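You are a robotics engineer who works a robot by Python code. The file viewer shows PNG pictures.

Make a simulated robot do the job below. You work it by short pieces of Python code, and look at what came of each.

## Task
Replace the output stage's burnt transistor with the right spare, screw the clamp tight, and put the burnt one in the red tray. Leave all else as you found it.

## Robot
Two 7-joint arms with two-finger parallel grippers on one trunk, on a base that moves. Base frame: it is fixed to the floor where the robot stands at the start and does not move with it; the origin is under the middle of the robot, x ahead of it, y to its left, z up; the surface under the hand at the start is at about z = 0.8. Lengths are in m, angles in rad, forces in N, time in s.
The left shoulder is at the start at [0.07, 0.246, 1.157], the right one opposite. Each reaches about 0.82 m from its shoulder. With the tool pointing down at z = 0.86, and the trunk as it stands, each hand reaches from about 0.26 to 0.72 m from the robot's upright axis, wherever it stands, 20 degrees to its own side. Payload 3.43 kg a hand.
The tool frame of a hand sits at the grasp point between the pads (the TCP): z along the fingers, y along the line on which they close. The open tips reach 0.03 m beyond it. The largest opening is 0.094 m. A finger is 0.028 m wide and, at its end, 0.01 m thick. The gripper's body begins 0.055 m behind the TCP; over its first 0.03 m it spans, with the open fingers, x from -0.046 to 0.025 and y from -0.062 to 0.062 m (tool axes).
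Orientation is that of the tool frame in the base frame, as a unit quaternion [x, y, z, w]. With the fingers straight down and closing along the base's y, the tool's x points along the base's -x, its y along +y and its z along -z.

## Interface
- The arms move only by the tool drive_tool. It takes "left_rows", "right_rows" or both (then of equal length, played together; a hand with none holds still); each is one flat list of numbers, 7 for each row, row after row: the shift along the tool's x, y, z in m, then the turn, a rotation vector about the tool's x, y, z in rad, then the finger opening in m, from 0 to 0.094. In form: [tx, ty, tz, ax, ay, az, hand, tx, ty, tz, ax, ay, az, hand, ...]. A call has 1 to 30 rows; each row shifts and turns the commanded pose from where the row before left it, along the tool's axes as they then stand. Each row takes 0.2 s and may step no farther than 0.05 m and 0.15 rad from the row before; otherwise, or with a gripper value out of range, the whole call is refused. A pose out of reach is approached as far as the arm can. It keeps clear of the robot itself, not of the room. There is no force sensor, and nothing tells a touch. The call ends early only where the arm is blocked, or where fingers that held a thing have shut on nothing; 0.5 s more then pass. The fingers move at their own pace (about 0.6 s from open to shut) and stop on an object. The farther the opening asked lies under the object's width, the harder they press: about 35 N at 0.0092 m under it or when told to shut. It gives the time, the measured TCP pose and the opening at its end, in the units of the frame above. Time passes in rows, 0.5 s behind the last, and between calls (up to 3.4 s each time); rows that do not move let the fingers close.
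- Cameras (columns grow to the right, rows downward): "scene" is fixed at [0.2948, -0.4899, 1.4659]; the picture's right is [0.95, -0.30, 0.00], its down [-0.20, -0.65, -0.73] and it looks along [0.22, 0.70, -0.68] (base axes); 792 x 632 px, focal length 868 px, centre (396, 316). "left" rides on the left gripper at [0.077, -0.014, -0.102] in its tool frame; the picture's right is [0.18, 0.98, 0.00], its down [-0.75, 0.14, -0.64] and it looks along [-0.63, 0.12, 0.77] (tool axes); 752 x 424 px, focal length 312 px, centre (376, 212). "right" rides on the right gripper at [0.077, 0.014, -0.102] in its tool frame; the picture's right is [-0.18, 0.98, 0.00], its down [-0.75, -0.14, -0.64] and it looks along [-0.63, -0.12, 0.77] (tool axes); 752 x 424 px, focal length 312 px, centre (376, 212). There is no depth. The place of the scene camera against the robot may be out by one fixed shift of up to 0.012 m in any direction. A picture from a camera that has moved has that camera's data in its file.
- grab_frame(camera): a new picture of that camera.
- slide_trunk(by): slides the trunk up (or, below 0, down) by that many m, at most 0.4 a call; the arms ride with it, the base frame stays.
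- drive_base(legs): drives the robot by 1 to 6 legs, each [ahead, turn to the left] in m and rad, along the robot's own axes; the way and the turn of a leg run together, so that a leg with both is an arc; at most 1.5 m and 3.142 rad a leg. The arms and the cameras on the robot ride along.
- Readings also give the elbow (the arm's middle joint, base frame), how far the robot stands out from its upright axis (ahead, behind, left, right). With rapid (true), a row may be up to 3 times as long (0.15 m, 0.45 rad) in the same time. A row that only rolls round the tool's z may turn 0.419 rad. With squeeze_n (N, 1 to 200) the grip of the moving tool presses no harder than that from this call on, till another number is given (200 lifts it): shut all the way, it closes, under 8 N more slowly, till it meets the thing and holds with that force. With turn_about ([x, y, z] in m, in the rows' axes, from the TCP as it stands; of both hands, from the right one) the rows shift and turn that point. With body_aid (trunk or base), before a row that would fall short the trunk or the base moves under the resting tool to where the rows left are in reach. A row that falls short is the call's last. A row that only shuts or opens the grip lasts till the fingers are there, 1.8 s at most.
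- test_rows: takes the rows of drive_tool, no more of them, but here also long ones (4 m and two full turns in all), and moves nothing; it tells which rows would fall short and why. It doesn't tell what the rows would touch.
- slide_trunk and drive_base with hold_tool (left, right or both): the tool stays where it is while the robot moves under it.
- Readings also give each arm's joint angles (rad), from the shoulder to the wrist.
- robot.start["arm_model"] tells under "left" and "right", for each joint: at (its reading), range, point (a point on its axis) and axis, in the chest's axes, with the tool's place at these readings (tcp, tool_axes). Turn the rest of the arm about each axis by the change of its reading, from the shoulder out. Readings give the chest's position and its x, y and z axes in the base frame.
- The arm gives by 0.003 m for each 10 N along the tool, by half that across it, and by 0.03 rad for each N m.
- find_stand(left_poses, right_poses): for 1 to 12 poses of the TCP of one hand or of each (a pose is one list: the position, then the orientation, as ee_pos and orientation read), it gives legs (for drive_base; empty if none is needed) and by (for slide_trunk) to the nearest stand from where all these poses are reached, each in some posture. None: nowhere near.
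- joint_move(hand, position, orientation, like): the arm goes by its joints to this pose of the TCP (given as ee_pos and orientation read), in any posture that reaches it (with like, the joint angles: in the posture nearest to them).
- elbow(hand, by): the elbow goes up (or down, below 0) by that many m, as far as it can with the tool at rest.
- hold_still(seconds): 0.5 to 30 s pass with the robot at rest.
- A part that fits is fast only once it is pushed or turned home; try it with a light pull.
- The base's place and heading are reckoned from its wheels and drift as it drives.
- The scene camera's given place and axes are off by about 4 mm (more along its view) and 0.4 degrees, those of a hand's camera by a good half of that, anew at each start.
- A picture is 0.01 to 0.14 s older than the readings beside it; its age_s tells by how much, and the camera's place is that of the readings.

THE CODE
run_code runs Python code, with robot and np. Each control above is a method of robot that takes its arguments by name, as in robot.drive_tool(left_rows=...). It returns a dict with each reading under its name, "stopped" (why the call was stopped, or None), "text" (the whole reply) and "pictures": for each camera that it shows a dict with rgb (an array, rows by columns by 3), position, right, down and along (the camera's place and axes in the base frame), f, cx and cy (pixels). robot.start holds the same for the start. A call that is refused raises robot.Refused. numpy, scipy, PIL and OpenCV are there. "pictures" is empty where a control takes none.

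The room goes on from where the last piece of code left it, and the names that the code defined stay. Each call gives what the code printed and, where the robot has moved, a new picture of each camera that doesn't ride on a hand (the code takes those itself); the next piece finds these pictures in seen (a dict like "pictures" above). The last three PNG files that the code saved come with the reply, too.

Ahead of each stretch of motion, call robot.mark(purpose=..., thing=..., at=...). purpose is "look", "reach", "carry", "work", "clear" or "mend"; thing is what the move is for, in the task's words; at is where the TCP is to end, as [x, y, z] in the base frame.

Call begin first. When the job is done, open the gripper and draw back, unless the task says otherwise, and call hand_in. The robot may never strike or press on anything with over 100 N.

Request:
begin()

```text
The code runs in /workdir/runs/start0.
time: 0.0
left_ee_pos: [0.384, 0.2627, 1.0001]
left_orientation: [0.001, 1.0, 0.0, 0.0]
left_width: 0.0942
left_joint angles: [2.948, -0.014, -0.059, 2.281, 0.243, -0.775, 0.115]
left_elbow: [0.1556, 0.2422, 1.434]
right_ee_pos: [0.3549, -0.0513, 1.0064]
right_orientation: [0.0, 1.0, 0.0, 0.0]
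right_width: 0.0942
right_joint angles: [2.74, 0.106, 0.702, 2.169, -0.243, -0.911, 1.234]
right_elbow: [0.204, -0.2561, 1.4142]
trunk travel left (down, up): [-0.737, 0.103]
robot x, y, heading: [0.0007, 0.0004, -0.001]
stands out: [0.436, 0.272, 0.325, 0.333]
chest position: [0.0005, 0.0019, 1.1578]
chest axes: [[1.0, 0.0, -0.0001], [0.0, 1.0, -0.0001], [0.0001, 0.0001, 1.0]]
at 0 s; pictures: scene
```

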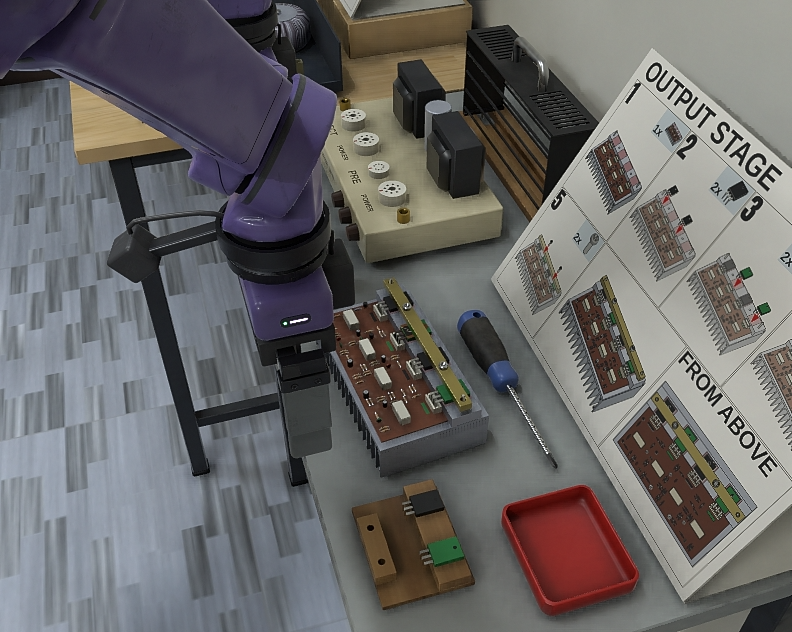

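```python
from PIL import Image
import json
print(robot.start.keys())
print(robot.start['arm_model'])
def save(p,name,scale=1,box=None):
    im=Image.fromarray(p['rgb'] if isinstance(p,dict) else p)
    if box: im=im.crop(box)
    if scale!=1: im=im.resize((int(im.width*scale),int(im.height*scale)),Image.LANCZOS)
    im.save(name)
P={}
for c in ['scene','left','right']:
    r=robot.grab_frame(camera=c)
    P[c]=r['pictures'][c]
    print({k:v for k,v in P[c].items() if k!='rgb'})
save(P['left'],'l.png',2);save(P['right'],'r.png',2);save(P['scene'],'s.png',3,(480,40,792,620))
```

```text
dict_keys(['stopped', 'text', 'time', 'left_ee_pos', 'left_orientation', 'left_width', 'left_joint angles', 'left_elbow', 'right_ee_pos', 'right_orientation', 'right_width', 'right_joint angles', 'right_elbow', 'trunk travel left (down, up)', 'robot x, y, heading', 'stands out', 'chest position', 'chest axes', 'pictures', 'arm_model'])
{'left': {'at': [2.94716, -0.01396, -0.05864, 2.28132, 0.24173, -0.77562, 0.11502], 'range': [[-1.15192, 2.96706], [-0.40143, 2.56563], [-2.56563, 2.56563], [0.03491, 2.51327], [-2.86234, 2.86234], [-2.86234, 2.86234], [-3.00197, 3.00197]], 'point': [[0.0699, 0.177, 0.0001], [0.0699, 0.2462, 0.0001], [0.0866, 0.245, 0.0853], [0.1548, 0.2439, 0.2785], [0.2441, 0.2505, 0.2127], [0.3844, 0.2626, 0.0341], [0.3844, 0.2627, -0.0209]], 'axis': [[0.0, -1.0, -0.0001], [-0.9812, 0.0, 0.1931], [-0.1931, 0.0139, -0.9811], [-0.0548, 0.9982, 0.025], [-0.6166, -0.0535, 0.7854], [-0.0995, -0.8603, 0.5001], [-0.0001, -0.0001, 1.0]], 'slides': [False, False, False, False, False, False, False], 'tcp': [0.3844, 0.2627, -0.1559], 'tool_axes': [[-1.0, 0.0, -0.0001], [0.0, 1.0, 0.0001], [0.0001, 0.0001, -1.0]]}, 'right': {'at': [2.74069, 0.10681, 0.70197, 2.16875, -0.24243, -0.91141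, 1.23308], 'range': [[-1.15192, 2.96706], [-0.40143, 2.56563], [-2.56563, 2.56563], [0.03491, 2.51327], [-2.86234, 2.86234], [-2.86234, 2.86234], [-3.00197, 3.00197]], 'point': [[0.0699, -0.1771, 0.0001], [0.0699, -0.2463, 0.0001], [0.1036, -0.2556, 0.0796], [0.2038, -0.2582, 0.2582], [0.2667, -0.1868, 0.2008], [0.3543, -0.0525, 0.0395], [0.3543, -0.0525, -0.0155]], 'axis': [[0.0, -1.0, -0.0001], [0.9208, 0.0, -0.3901], [0.3879, -0.1067, 0.9155], [-0.5628, 0.7592, 0.3269], [0.3849, 0.5907, -0.7091], [0.8177, -0.2859, -0.4997], [0.0007, 0.0002, -1.0]], 'slides': [False, False, False, False, False, False, False], 'tcp': [0.3544, -0.0525, -0.1505], 'tool_axes': [[-1.0, -0.0011, -0.0007], [-0.0011, 1.0, 0.0002], [0.0007, 0.0002, -1.0]]}}
{'position': array([ 0.2948, -0.4899,  1.4659]), 'right': array([ 0.9546, -0.2978,  0.    ]), 'down': array([-0.2029, -0.6502, -0.7322]), 'along': array([ 0.2181,  0.6989, -0.6811]), 'f': 868.2, 'cx': 396.0, 'cy': 316.0, 'age_s': 0.027}
{'position': array([0.3079, 0.2497, 1.1026]), 'right': array([-0.182 ,  0.9833,  0.001 ]), 'down': array([0.7541, 0.1389, 0.6419]), 'along': array([ 0.6311,  0.1176, -0.7668]), 'f': 312.2, 'cx': 376.0, 'cy': 212.0, 'age_s': 0.048}
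{'position': array([ 0.2782, -0.0374,  1.1078]), 'right': array([ 1.825e-01,  9.832e-01, -2.000e-04]), 'down': array([ 0.7545, -0.1398,  0.6412]), 'along': array([ 0.6305, -0.1172, -0.7673]), 'f': 312.2, 'cx': 376.0, 'cy': 212.0, 'age_s': 0.025}
at 0 s; pictures: l.png, r.png, s.png
```

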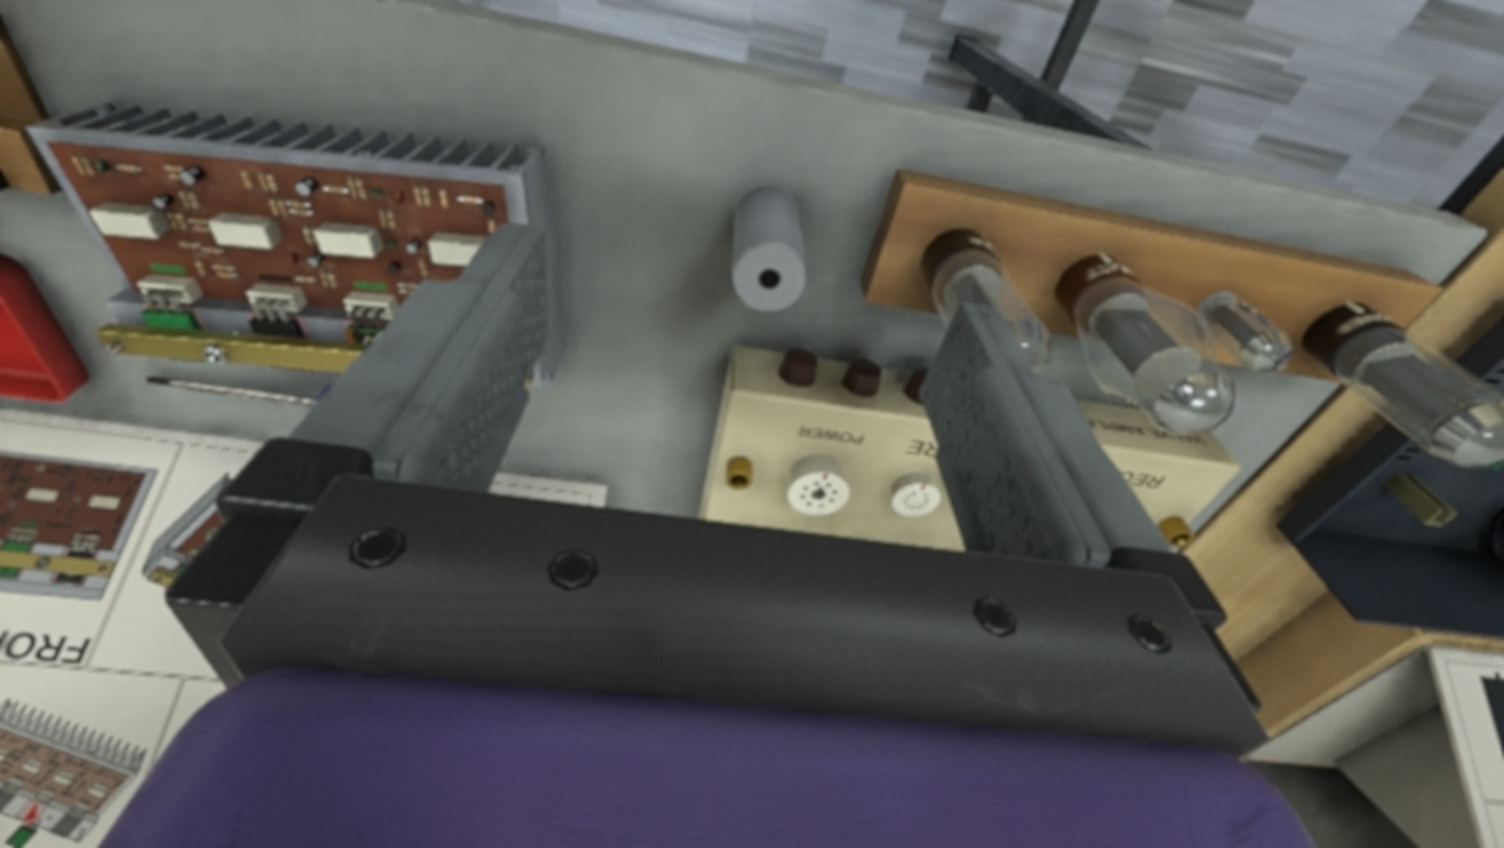

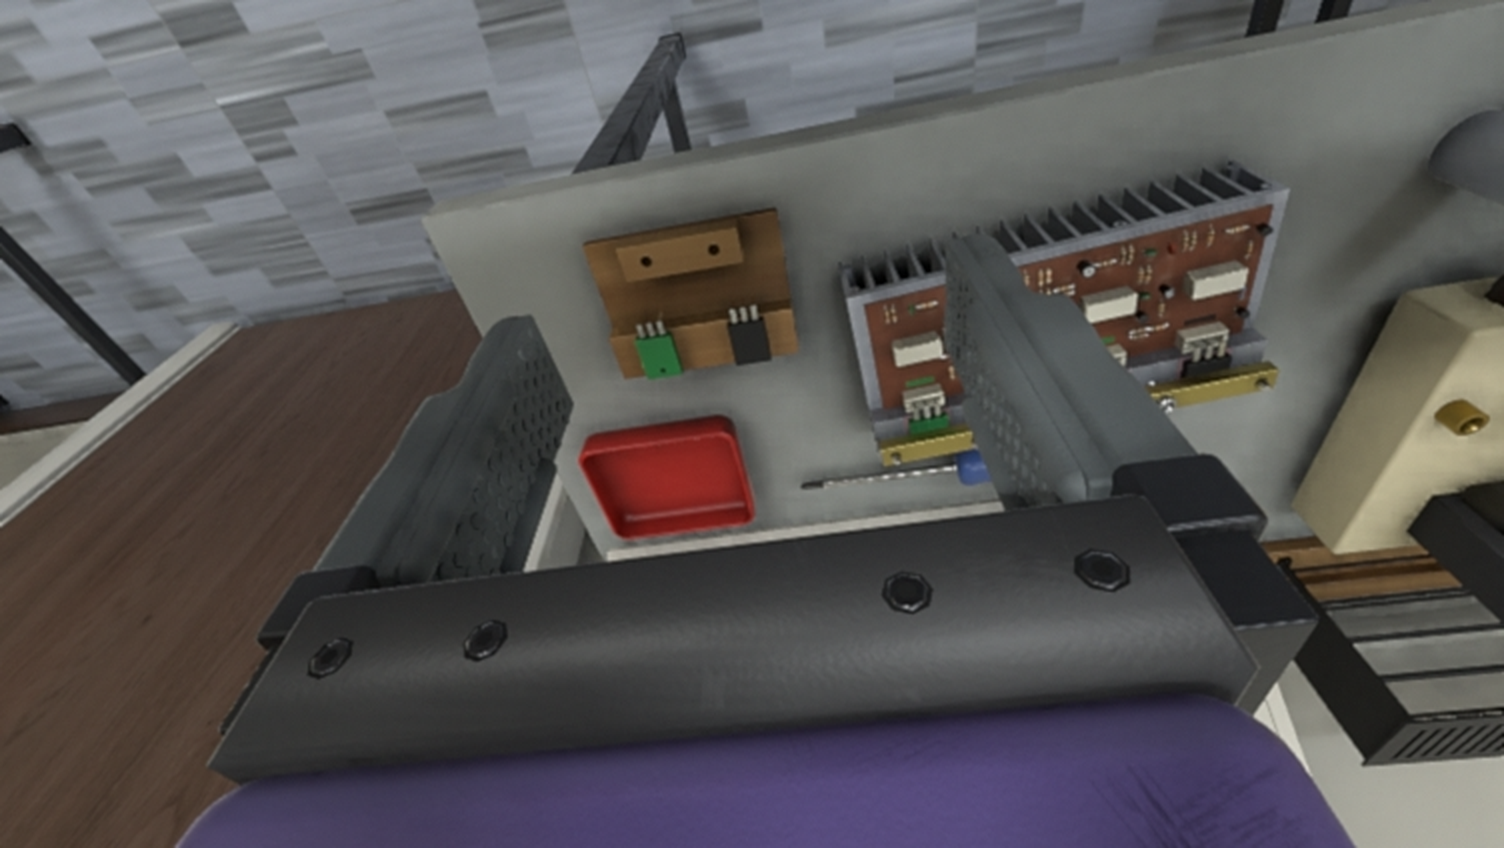

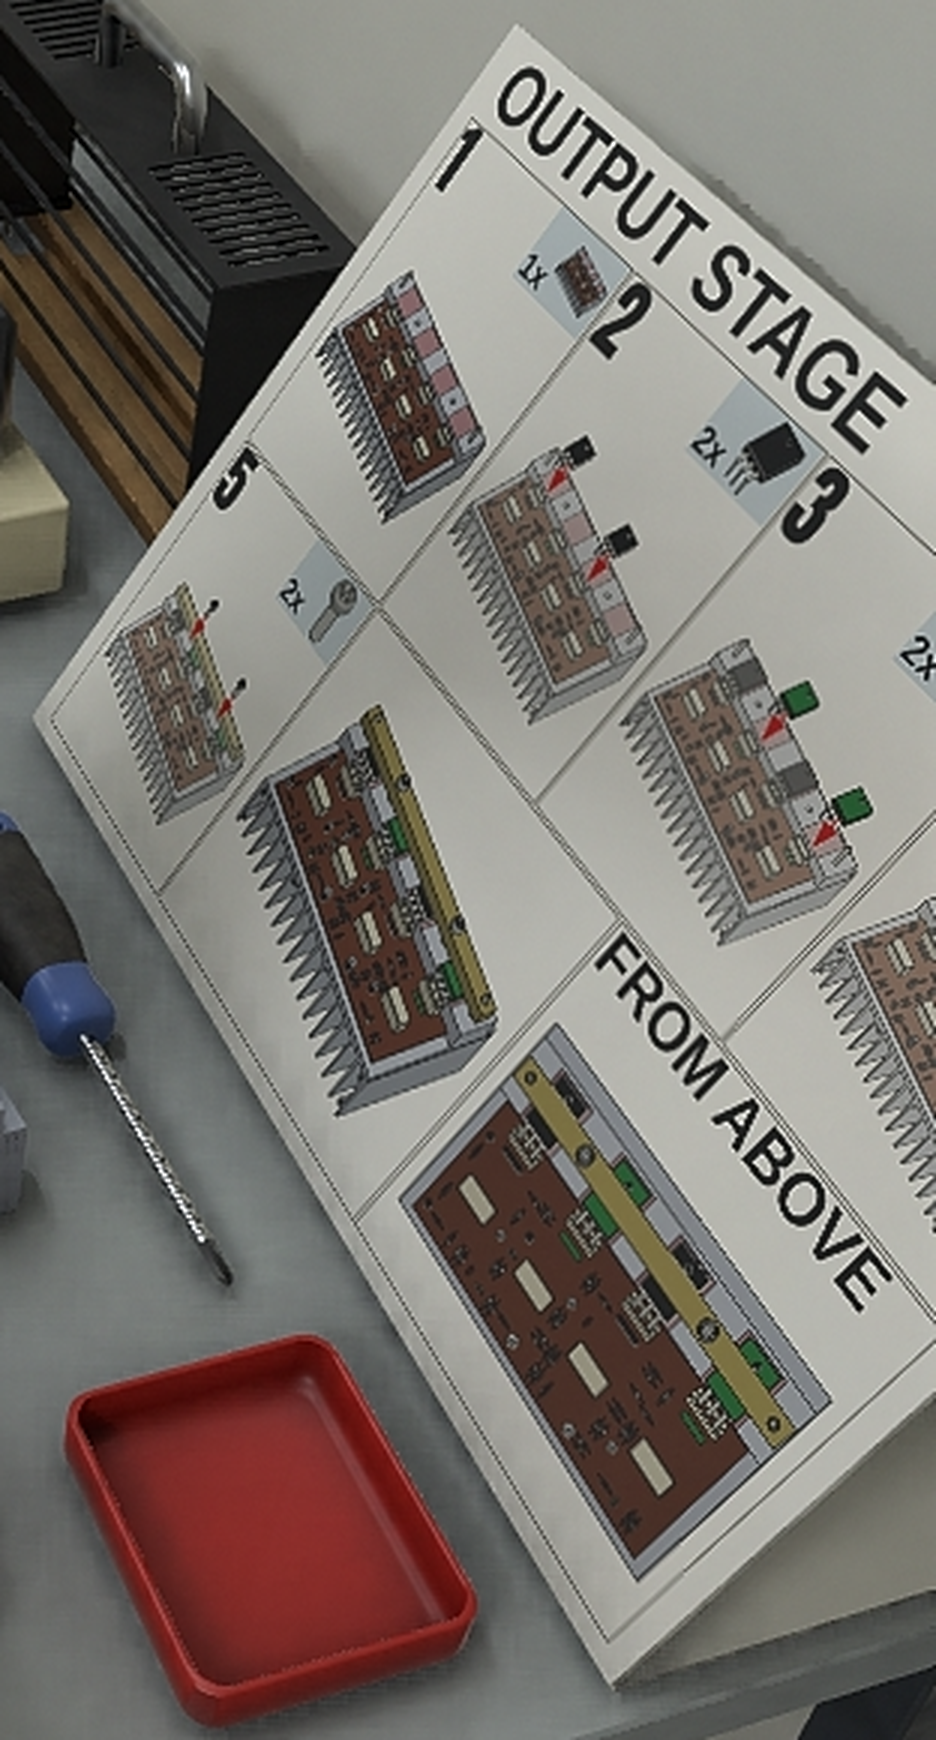

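```python
def grab(c,n=8):
    ims=[]
    for i in range(n):
        p=robot.grab_frame(camera=c)['pictures'][c]
        ims.append(p['rgb'].astype(float))
    q=dict(p); q['rgb']=np.clip(np.mean(ims,0)+.5,0,255).astype(np.uint8); q['std']=np.std(ims,0).mean()
    return q
for c in P: P[c]=grab(c); print(P[c]['std'])
P0=dict(P)
print(robot.grab_frame(camera='scene')['text'])
save(P['scene'],'s.png',6,(320,260,570,490))
save(P['scene'],'s2.png',7,(335,465,495,625))
save(P['left'],'l.png',5,(0,30,300,230))
```

```text
0.6899473136927403
2.3437834844403613
3.604996471696883
taken
at 0 s; pictures: s.png, s2.png, l.png
```

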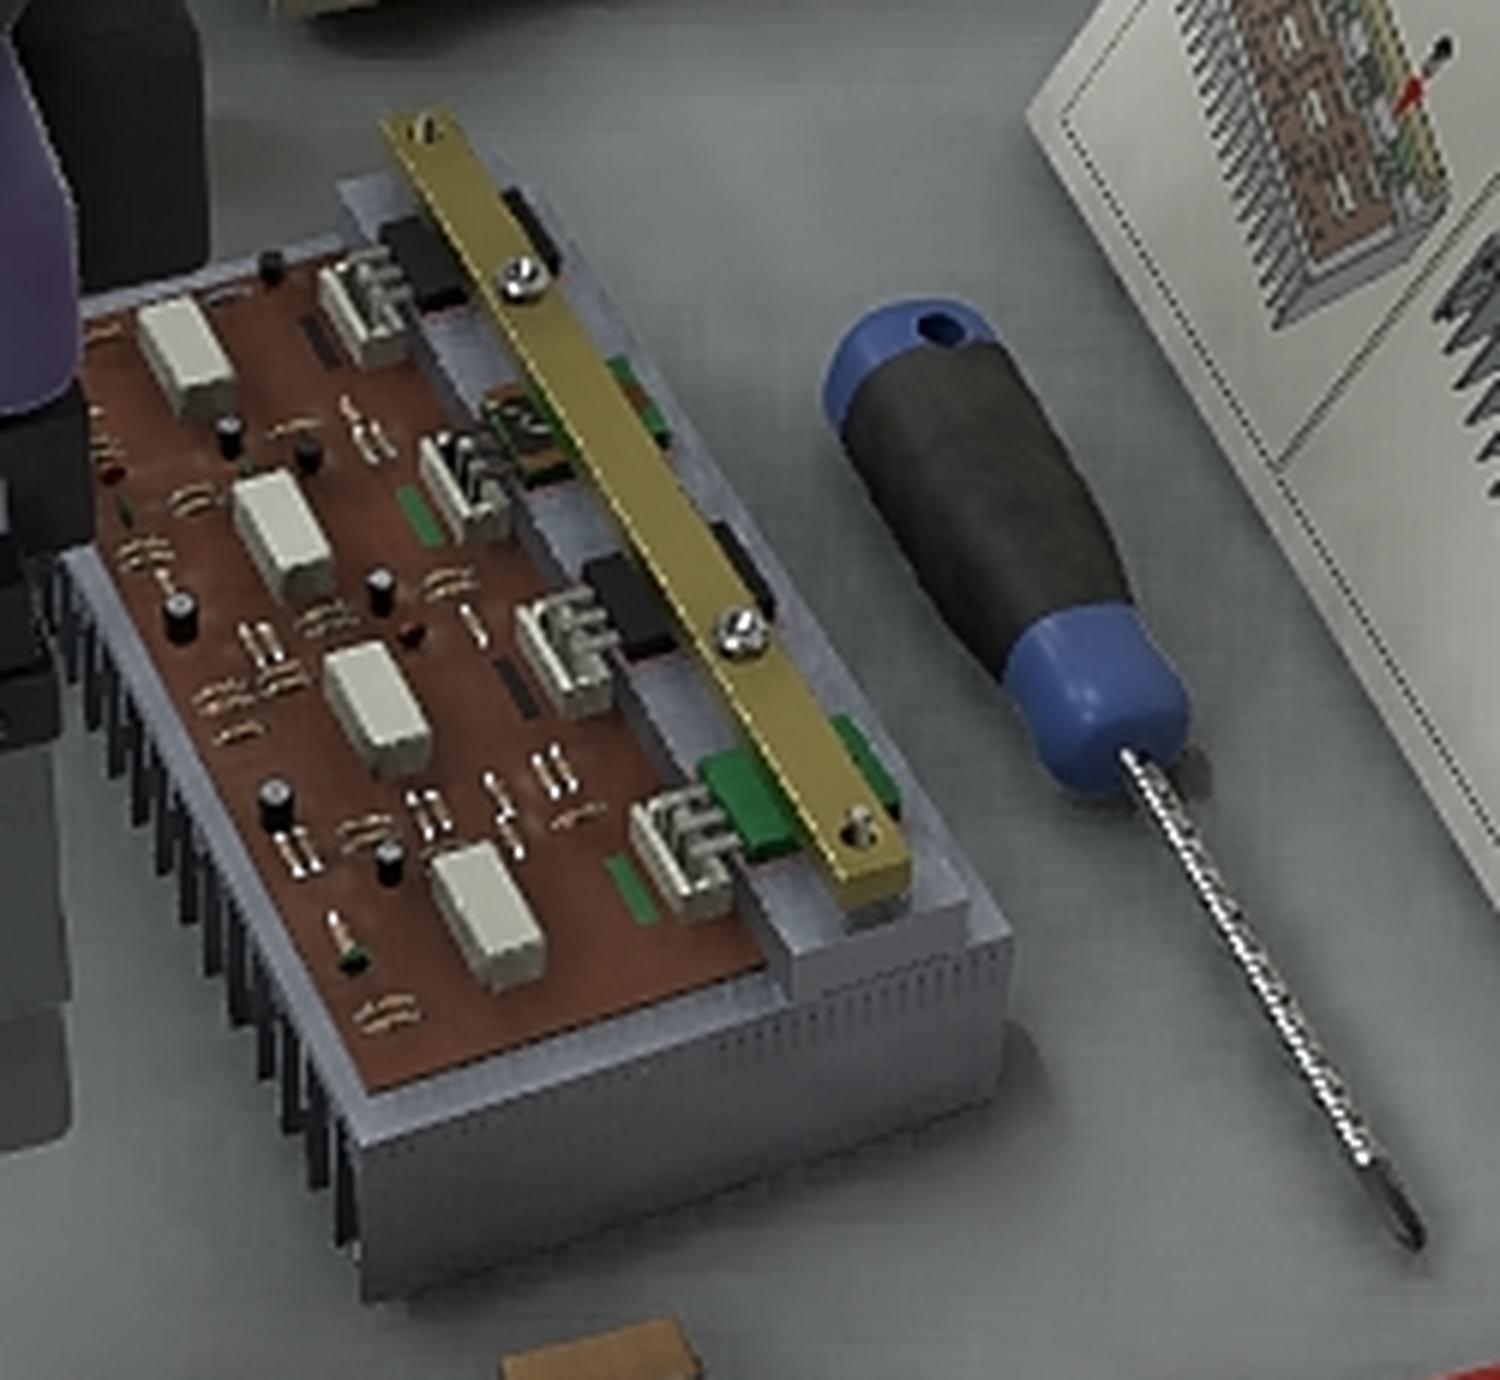

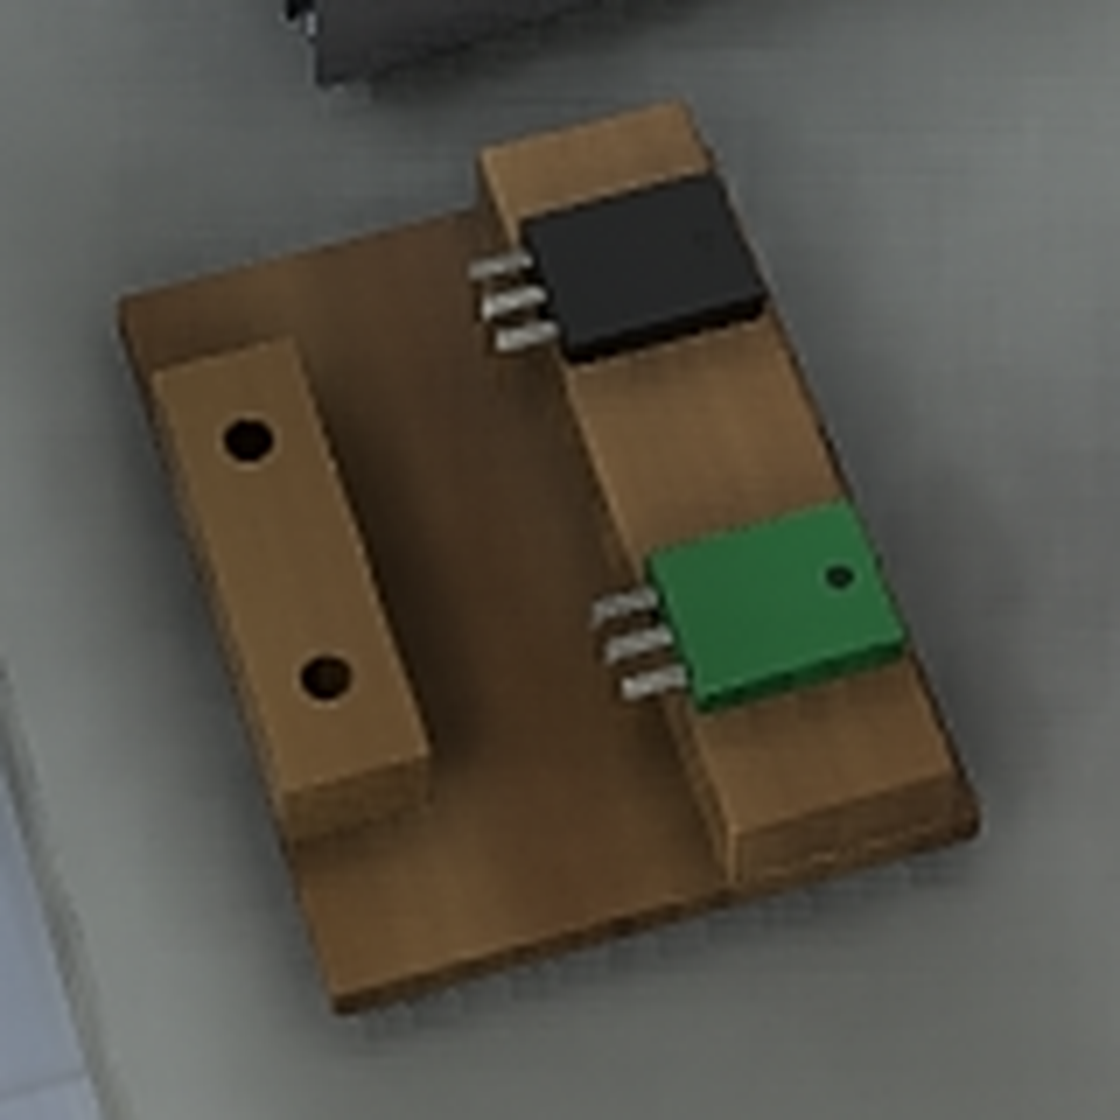

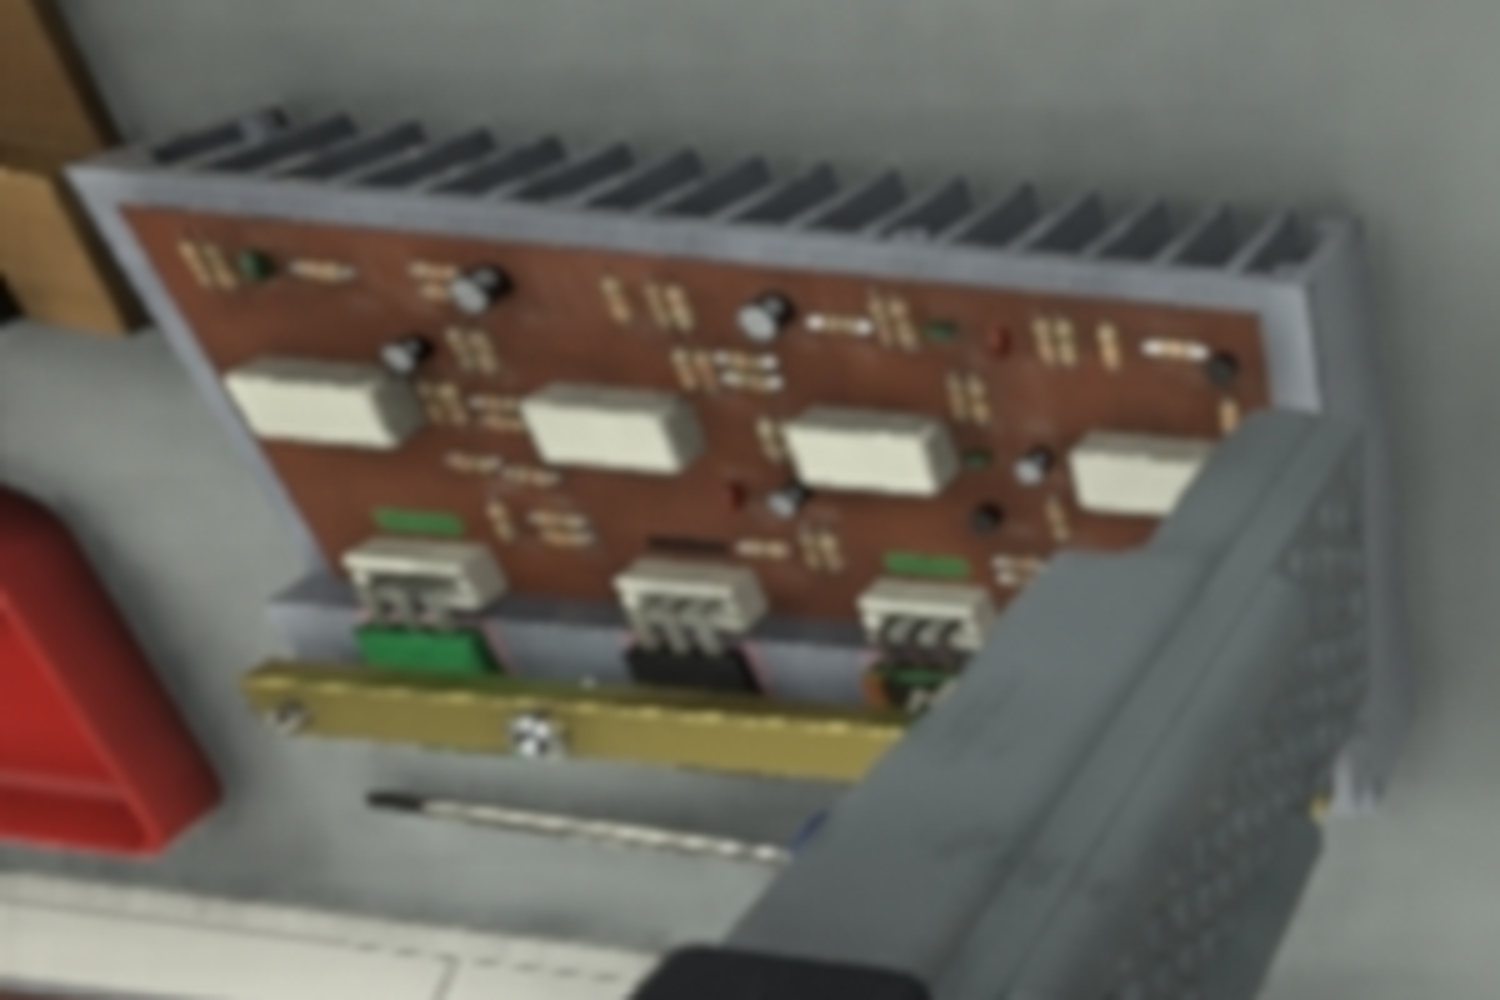

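```python
import cv2
from scipy.spatial.transform import Rotation as Rot
def ray(p,u,v):
    d=np.array(p['along'])+np.array(p['right'])*(u-p['cx'])/p['f']+np.array(p['down'])*(v-p['cy'])/p['f']
    return np.array(p['position']),d/np.linalg.norm(d)
def onz(p,u,v,z):
    o,d=ray(p,u,v); return o+d*(z-o[2])/d[2]
def proj(p,X):
    d=np.asarray(X)-p['position']; w=d@p['along']
    return np.stack([p['cx']+p['f']*(d@p['right'])/w,p['cy']+p['f']*(d@p['down'])/w],-1)
def tri(*obs):
    A=np.zeros((3,3));b=np.zeros(3);rs=[]
    for p,u,v in obs:
        o,d=ray(p,u,v);M=np.eye(3)-np.outer(d,d);A+=M;b+=M@o;rs.append((o,M))
    X=np.linalg.solve(A,b)
    return X.round(4),[round(float(np.linalg.norm(M@(X-o))),4) for o,M in rs]
def ortho(p,z,x0,x1,y0,y1,res=0.00025,grid=0.01):
    # view from above: up = +x, left = +y
    xs=np.arange(x1,x0,-res);ys=np.arange(y1,y0,-res)
    X,Y=np.meshgrid(xs,ys,indexing='ij')
    uv=proj(p,np.stack([X,Y,np.full_like(X,z)],-1)).astype(np.float32)-0.5
    im=cv2.remap(p['rgb'],uv[...,0],uv[...,1],cv2.INTER_CUBIC)
    if grid:
        ov=im.copy()
        for x in np.arange(np.ceil(x0/grid)*grid,x1,grid):
            r=int(round((x1-x)/res));cv2.line(ov,(0,r),(im.shape[1],r),(0,255,255),1)
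        for y in np.arange(np.ceil(y0/grid)*grid,y1,grid):
            c=int(round((y1-y)/res));cv2.line(ov,(c,0),(c,im.shape[0]),(0,255,255),1)
        im=cv2.addWeighted(ov,.25,im,.75,0)
        for x in np.arange(np.ceil(x0/grid)*grid,x1,grid):
            r=int(round((x1-x)/res));cv2.putText(im,'%.0f'%(x*1000),(2,r-2),0,.4,(255,255,0),1)
        for y in np.arange(np.ceil(y0/grid)*grid,y1,grid):
            c=int(round((y1-y)/res));cv2.putText(im,'%.0f'%(y*1000),(c+1,12),0,.4,(255,255,0),1)
    return im
S,L,R=P0['scene'],P0['left'],P0['right']
print('pin R',tri((S,320+860/6,260+830/6),(L,288/5,30+717/5),(R,897/2,458/2)))
print('screw R',tri((S,320+742/6,260+632/6),(L,535/5,30+737/5)))
print('screw L',tri((S,320+520/6,260+277/6),(R,1166/2,402/2)))
print('pin L',tri((S,320+425/6,260+130/6),(R,1263/2,381/2)))
print('corner near R',tri((S,320+362/6,260+1145/6),(L,68/5,30+170/5),(R,846/2,296/2)))
print('corner near L',tri((L,1305/5,30+285/5),(R,1287/2,188/2)))
print('tip',tri((S,320+1418/6,260+1247/6),(L,366/5,30+799/5),(R,802/2,486/2)))
print('hole1',tri((S,335+248/7,465+440/7),(R,713/2,250/2)))
print('hole2',tri((S,335+326/7,465+678/7),(R,646/2,261/2)))
print('green hole',tri((S,335+839/7,465+577/7),(R,662.5/2,370/2)))
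src=np.float32([[653,48],[491,280],[684,600],[900,260]])
save(ortho(S,0.86,0.28,0.6,-0.2,0.3,0.0004,0.02),'o1.png')
save(ortho(L,0.86,0.28,0.6,-0.1,0.4,0.0004,0.02),'o2.png')
save(ortho(R,0.86,0.28,0.6,-0.2,0.3,0.0004,0.02),'o3.png')
```

```text
pin R (array([ 0.5111, -0.0023,  0.8678]), [0.0016, 0.0021, 0.0015])
screw R (array([0.5066, 0.0418, 0.8691]), [0.0021, 0.0021])
screw L (array([0.4982, 0.1272, 0.8713]), [0.0029, 0.0029])
pin L (array([0.4952, 0.1714, 0.8687]), [0.0027, 0.0027])
corner near R (array([ 0.4273, -0.0178,  0.8412]), [0.0017, 0.0014, 0.002])
corner near L (array([0.4119, 0.1715, 0.8364]), [0.001, 0.001])
tip (array([ 0.5853, -0.0593,  0.8068]), [0.0018, 0.0024, 0.0008])
hole1 (array([ 0.4003, -0.0795,  0.8237]), [0.0006, 0.0006])
hole2 (array([ 0.4004, -0.1131,  0.8224]), [0.0007, 0.0007])
green hole (array([ 0.4618, -0.1214,  0.8272]), [0.0003, 0.0003])
at 0 s; pictures: o1.png, o2.png, o3.png
```

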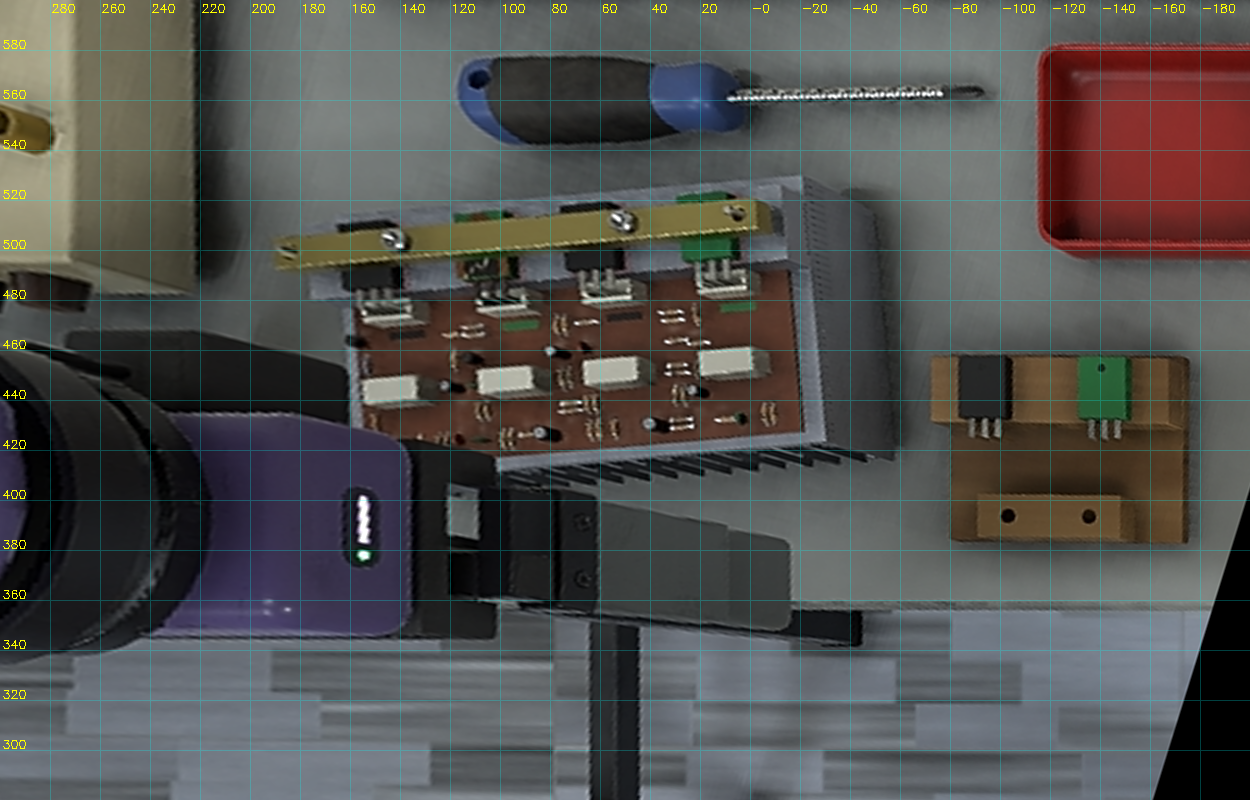

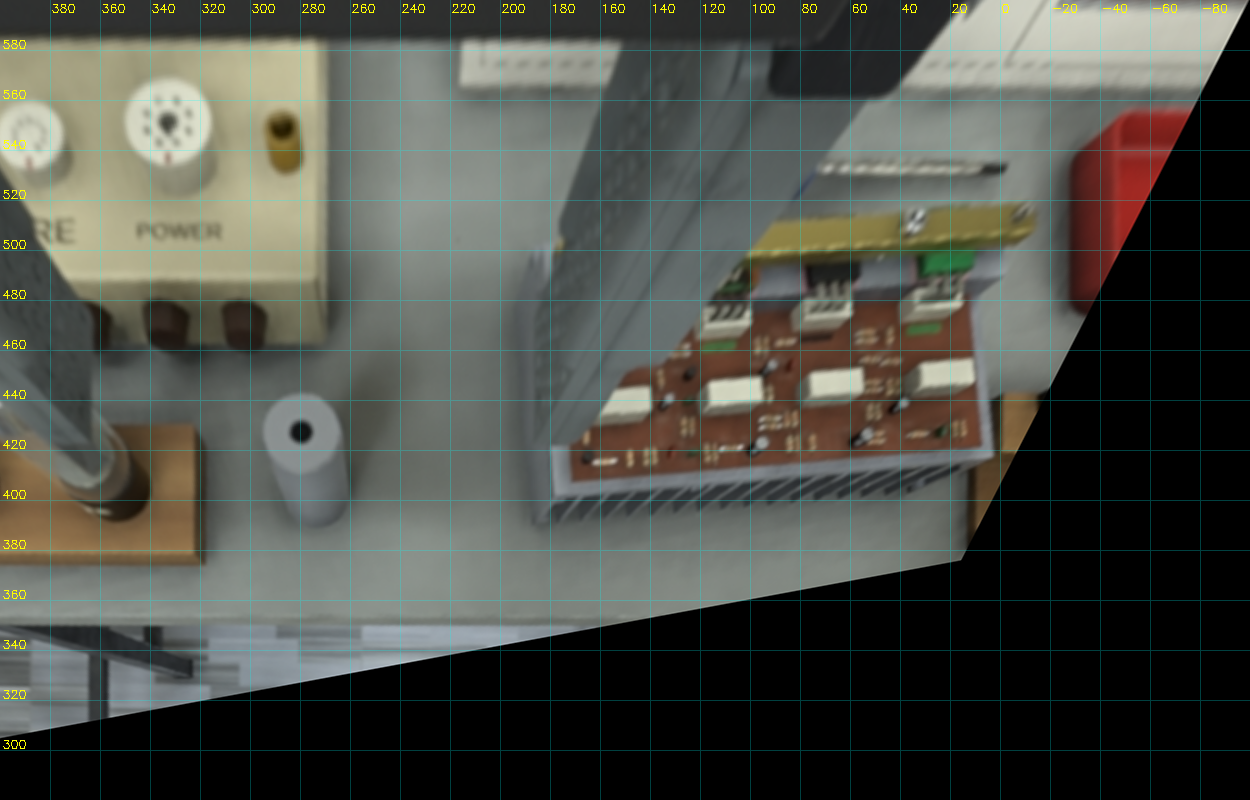

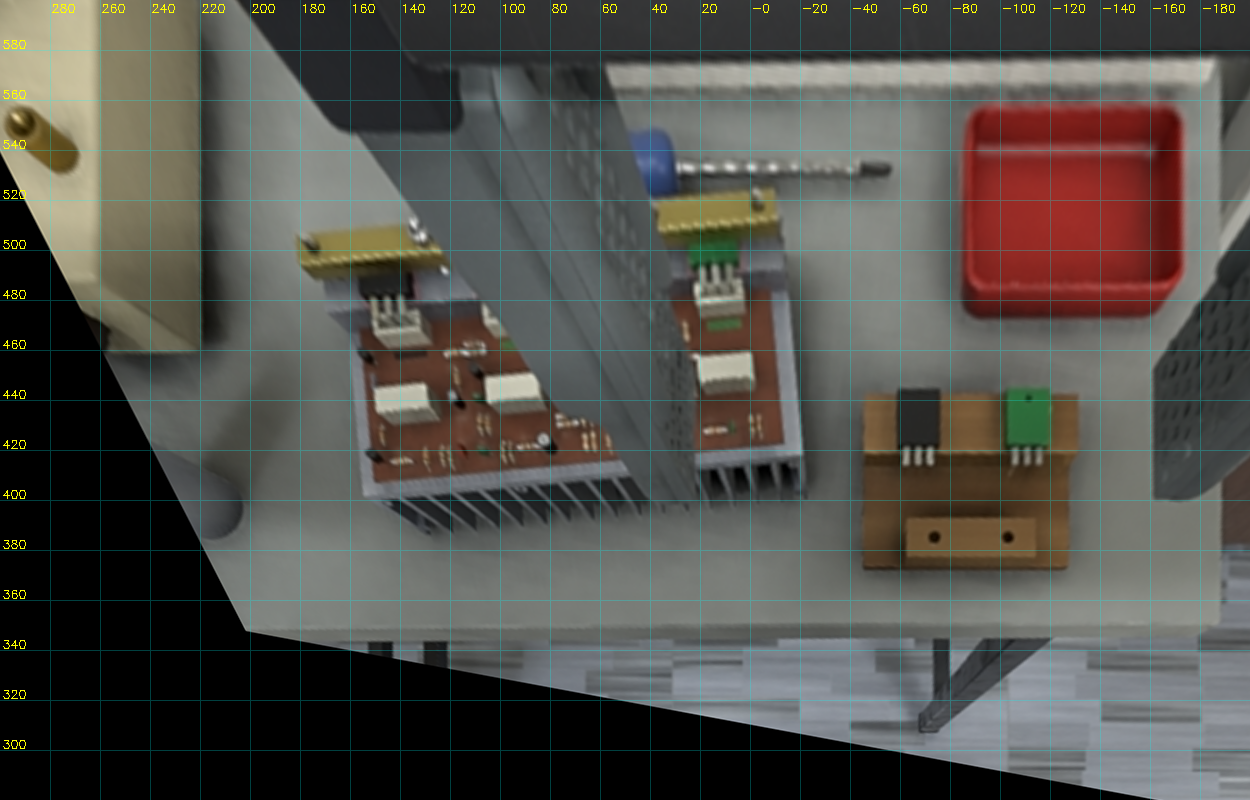

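```python
bl=onz(S,491,280,0.803);br=onz(S,684,600,0.803);print(bl,br)
print(tri((S,491,280),(L,607/2,487/2)), tri((S,684,600),(R,607/2,553/2)))
o,d=ray(S,653,48);tl=o+d*(bl[1]-o[1])/d[1];print(tl)
e1=(br-bl);e2=(tl-bl);print(np.linalg.norm(e1),np.linalg.norm(e2))
W=int(np.linalg.norm(e1)/0.0003);H=int(np.linalg.norm(e2)/0.0003)
a,b=np.meshgrid(np.linspace(0,1,W),np.linspace(1,0,H))
X=bl+a[...,None]*e1+b[...,None]*e2
uv=proj(S,X).astype(np.float32)-.5
save(cv2.remap(S['rgb'],uv[...,0],uv[...,1],cv2.INTER_CUBIC),'sheet.png')
save(ortho(S,0.817,0.53,0.64,-0.08,0.18,0.0002,0.01),'o1.png')
print('stand base',tri((L,768/2,218/2),(R,1475/2,150/2)), onz(L,768/2,218/2,0.8))
for z in (0.86,0.87,0.88,0.89): print(onz(L,770/2,278/2,z))
save(R,'r.png',5,(380,60,680,280))
```

```text
[0.63195229 0.21633043 0.803     ] [ 0.63207032 -0.21092969  0.803     ]
(array([0.6273, 0.2095, 0.8068]), [0.0027, 0.0027]) (array([ 0.6288, -0.2136,  0.809 ]), [0.0003, 0.0003])
[0.78506232 0.21633043 1.06983035]
0.42726013694628323 0.3076379590142596
stand base (array([0.4262, 0.2796, 0.8003]), [0.0015, 0.0015]) [0.42468091 0.27968677 0.8       ]
[0.4268437 0.2797234 0.86     ]
[0.42194082 0.27848583 0.87      ]
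[0.41703795 0.27724826 0.88      ]
[0.41213508 0.27601069 0.89      ]
at 0 s; pictures: sheet.png, o1.png, r.png
```

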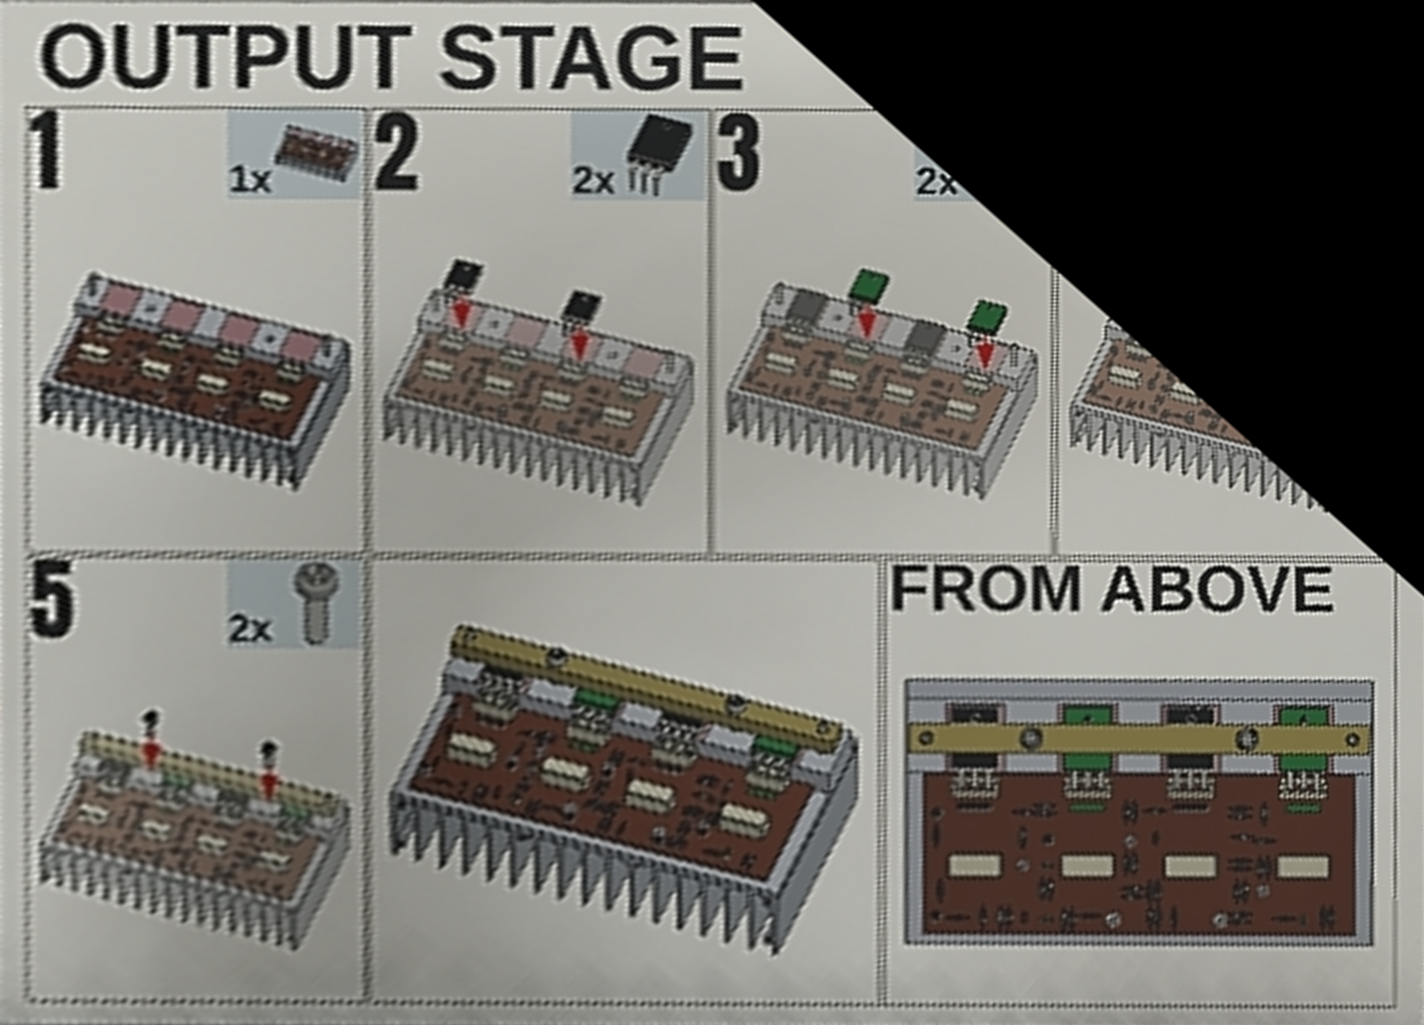

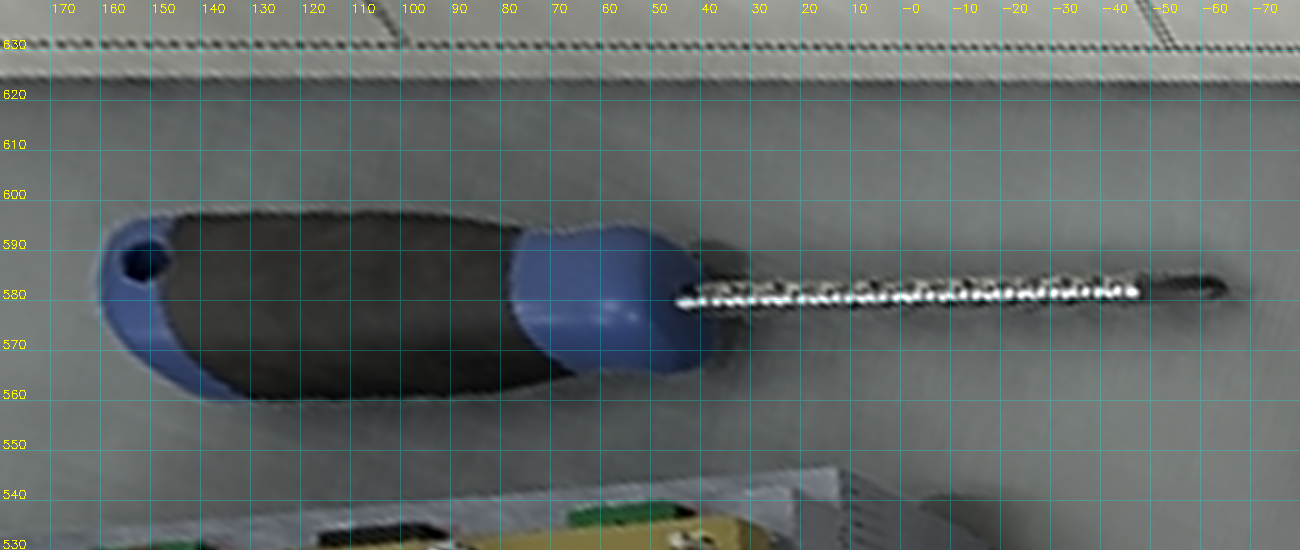

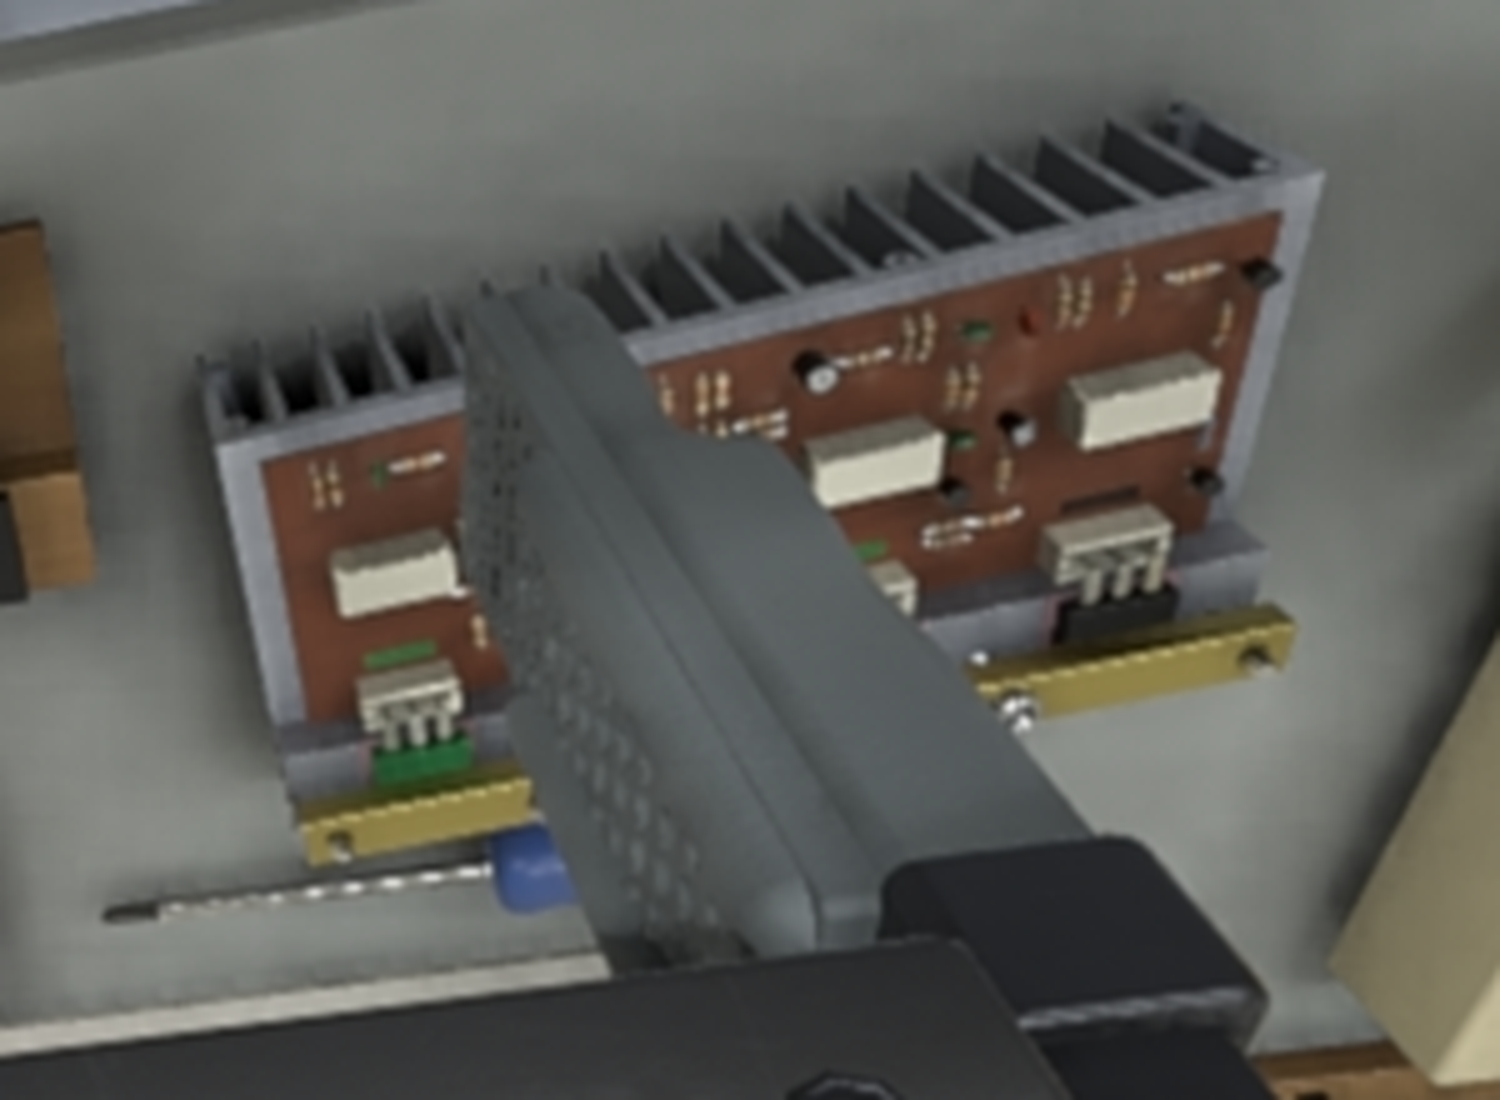

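```python
from scipy.spatial.transform import Slerp
from scipy.interpolate import CubicSpline, PchipInterpolator
np.set_printoptions(precision=4,suppress=True,linewidth=160)
A=lambda *a: np.array(a,float)
DOWN=Rot.from_quat([0,1,0,0])
def Rz(d): return Rot.from_euler('z',d,degrees=True)
def Rx(d): return Rot.from_euler('x',d,degrees=True)
def Ry(d): return Rot.from_euler('y',d,degrees=True)
cmd={'left':[A(0.3843,0.2627,1.0007),DOWN,0.094],'right':[A(0.3546,-0.0520,1.0065),DOWN,0.094]}
last=robot.start; LOG=[]
def torows(hand,poses):
    p,r,w=cmd[hand];rows=[]
    for q,s,ww in poses:
        rows+=list(r.inv().apply(q-p))+list((r.inv()*s).as_rotvec())+[float(np.clip(ww,0,0.094))]
        p,r=q,s
    return [float(x) for x in rows]
def path(hand,wps,v=0.04,om=0.12,n=None,start=None,ease=True):
    W=[start or cmd[hand]]+list(wps)
    ps=np.array([w[0] for w in W]);rs=Rot.concatenate([w[1] for w in W]);ws=np.array([w[2] for w in W])
    seg=[max(np.linalg.norm(ps[i+1]-ps[i])/v,(rs[i].inv()*rs[i+1]).magnitude()/om,0.05) for i in range(len(W)-1)]
    t=np.r_[0,np.cumsum(seg)]
    if n is None: n=max(1,int(np.ceil(t[-1]*1.15))+(1 if t[-1]>0.5 else 0))
    sp=np.ones(n)
    if ease and n>=3:
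        k=np.minimum(np.arange(n)+1,n-np.arange(n)); sp=np.minimum(1,k/(2.2 if n>5 else 1.6))
    s=np.minimum(np.cumsum(sp)/sp.sum()*t[-1],t[-1])
    fp=PchipInterpolator(t,ps,axis=0);fr=Slerp(t,rs)
    return [[fp(x),fr(x),float(np.interp(x,t,ws))] for x in s]
def pad(l,r):
    n=max(len(l),len(r)); return l+[l[-1]]*(n-len(l)), r+[r[-1]]*(n-len(r))
def status(r=None):
    r=r or last
    for h in ('left','right'):
        e=np.array(r[h+'_ee_pos']);q=Rot.from_quat(r[h+'_orientation'])
        print(h,e,'err mm',((e-cmd[h][0])*1e3).round(1),'rot mrad',((q*cmd[h][1].inv()).as_rotvec()*1e3).round(0),'w',r[h+'_width'],'q',r[h+'_joint angles'])
    print('t',r['time'],'chest',r['chest position'],'stopped',r['stopped'])
def go(left=None,right=None,quiet=False,**kw):
    global last
    if left and right: left,right=pad(left,right)
    a={}
    if left:a['left_rows']=torows('left',left)
    if right:a['right_rows']=torows('right',right)
    r=robot.drive_tool(**a,**kw)
    if left:cmd['left']=list(left[-1])
    if right:cmd['right']=list(right[-1])
    last=r;LOG.append(({h:list(cmd[h]) for h in cmd},{k:v for k,v in r.items() if k!='pictures'}))
    if not quiet or r['stopped']: status(r)
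    if r['stopped']: print(r['text']); raise RuntimeError('stopped')
    return r
def test(left=None,right=None):
    if left and right: left,right=pad(left,right)
    a={}
    if left:a['left_rows']=torows('left',left)
    if right:a['right_rows']=torows('right',right)
    print(robot.test_rows(**a)['text'])
RG=Rz(91)*DOWN
test(right=[[A(0.58,0.068,0.92),RG,.055],[A(0.58,0.068,0.835),RG,.055],[A(0.57,0.068,0.93),RG,.055],[A(0.48,0.06,1.03),Rx(90)*Rz(90)*DOWN,.055]])
test(right=[[A(0.58,0.068,0.92),RG,.055],[A(0.58,0.068,0.835),RG,.055],[A(0.57,0.068,0.93),RG,.055],[A(0.50,0.08,1.01),Rx(55)*Rz(90)*DOWN,.055]])
test(left=[[A(0.48,0.078,1.17),DOWN,.055],[A(0.48,0.078,1.08),DOWN,.055],[A(0.507,0.042,1.047),DOWN,.055],[A(0.507,0.042,1.047),Rz(-135)*DOWN,.055],[A(0.507,0.042,1.047),DOWN,.055],[A(0.507,0.042,1.047),Rz(135)*DOWN,.055]])
```

```text
every row is in reach
every row is in reach
left hand would fall short: row 6 (row 6: the arm would meet the robot's body; short by 0.0 m and 0.07 rad; another posture of the arm reaches the last pose; with body_aid the robot looks for a place from which the rows are in reach)
at 0 s; pictures: scene
```

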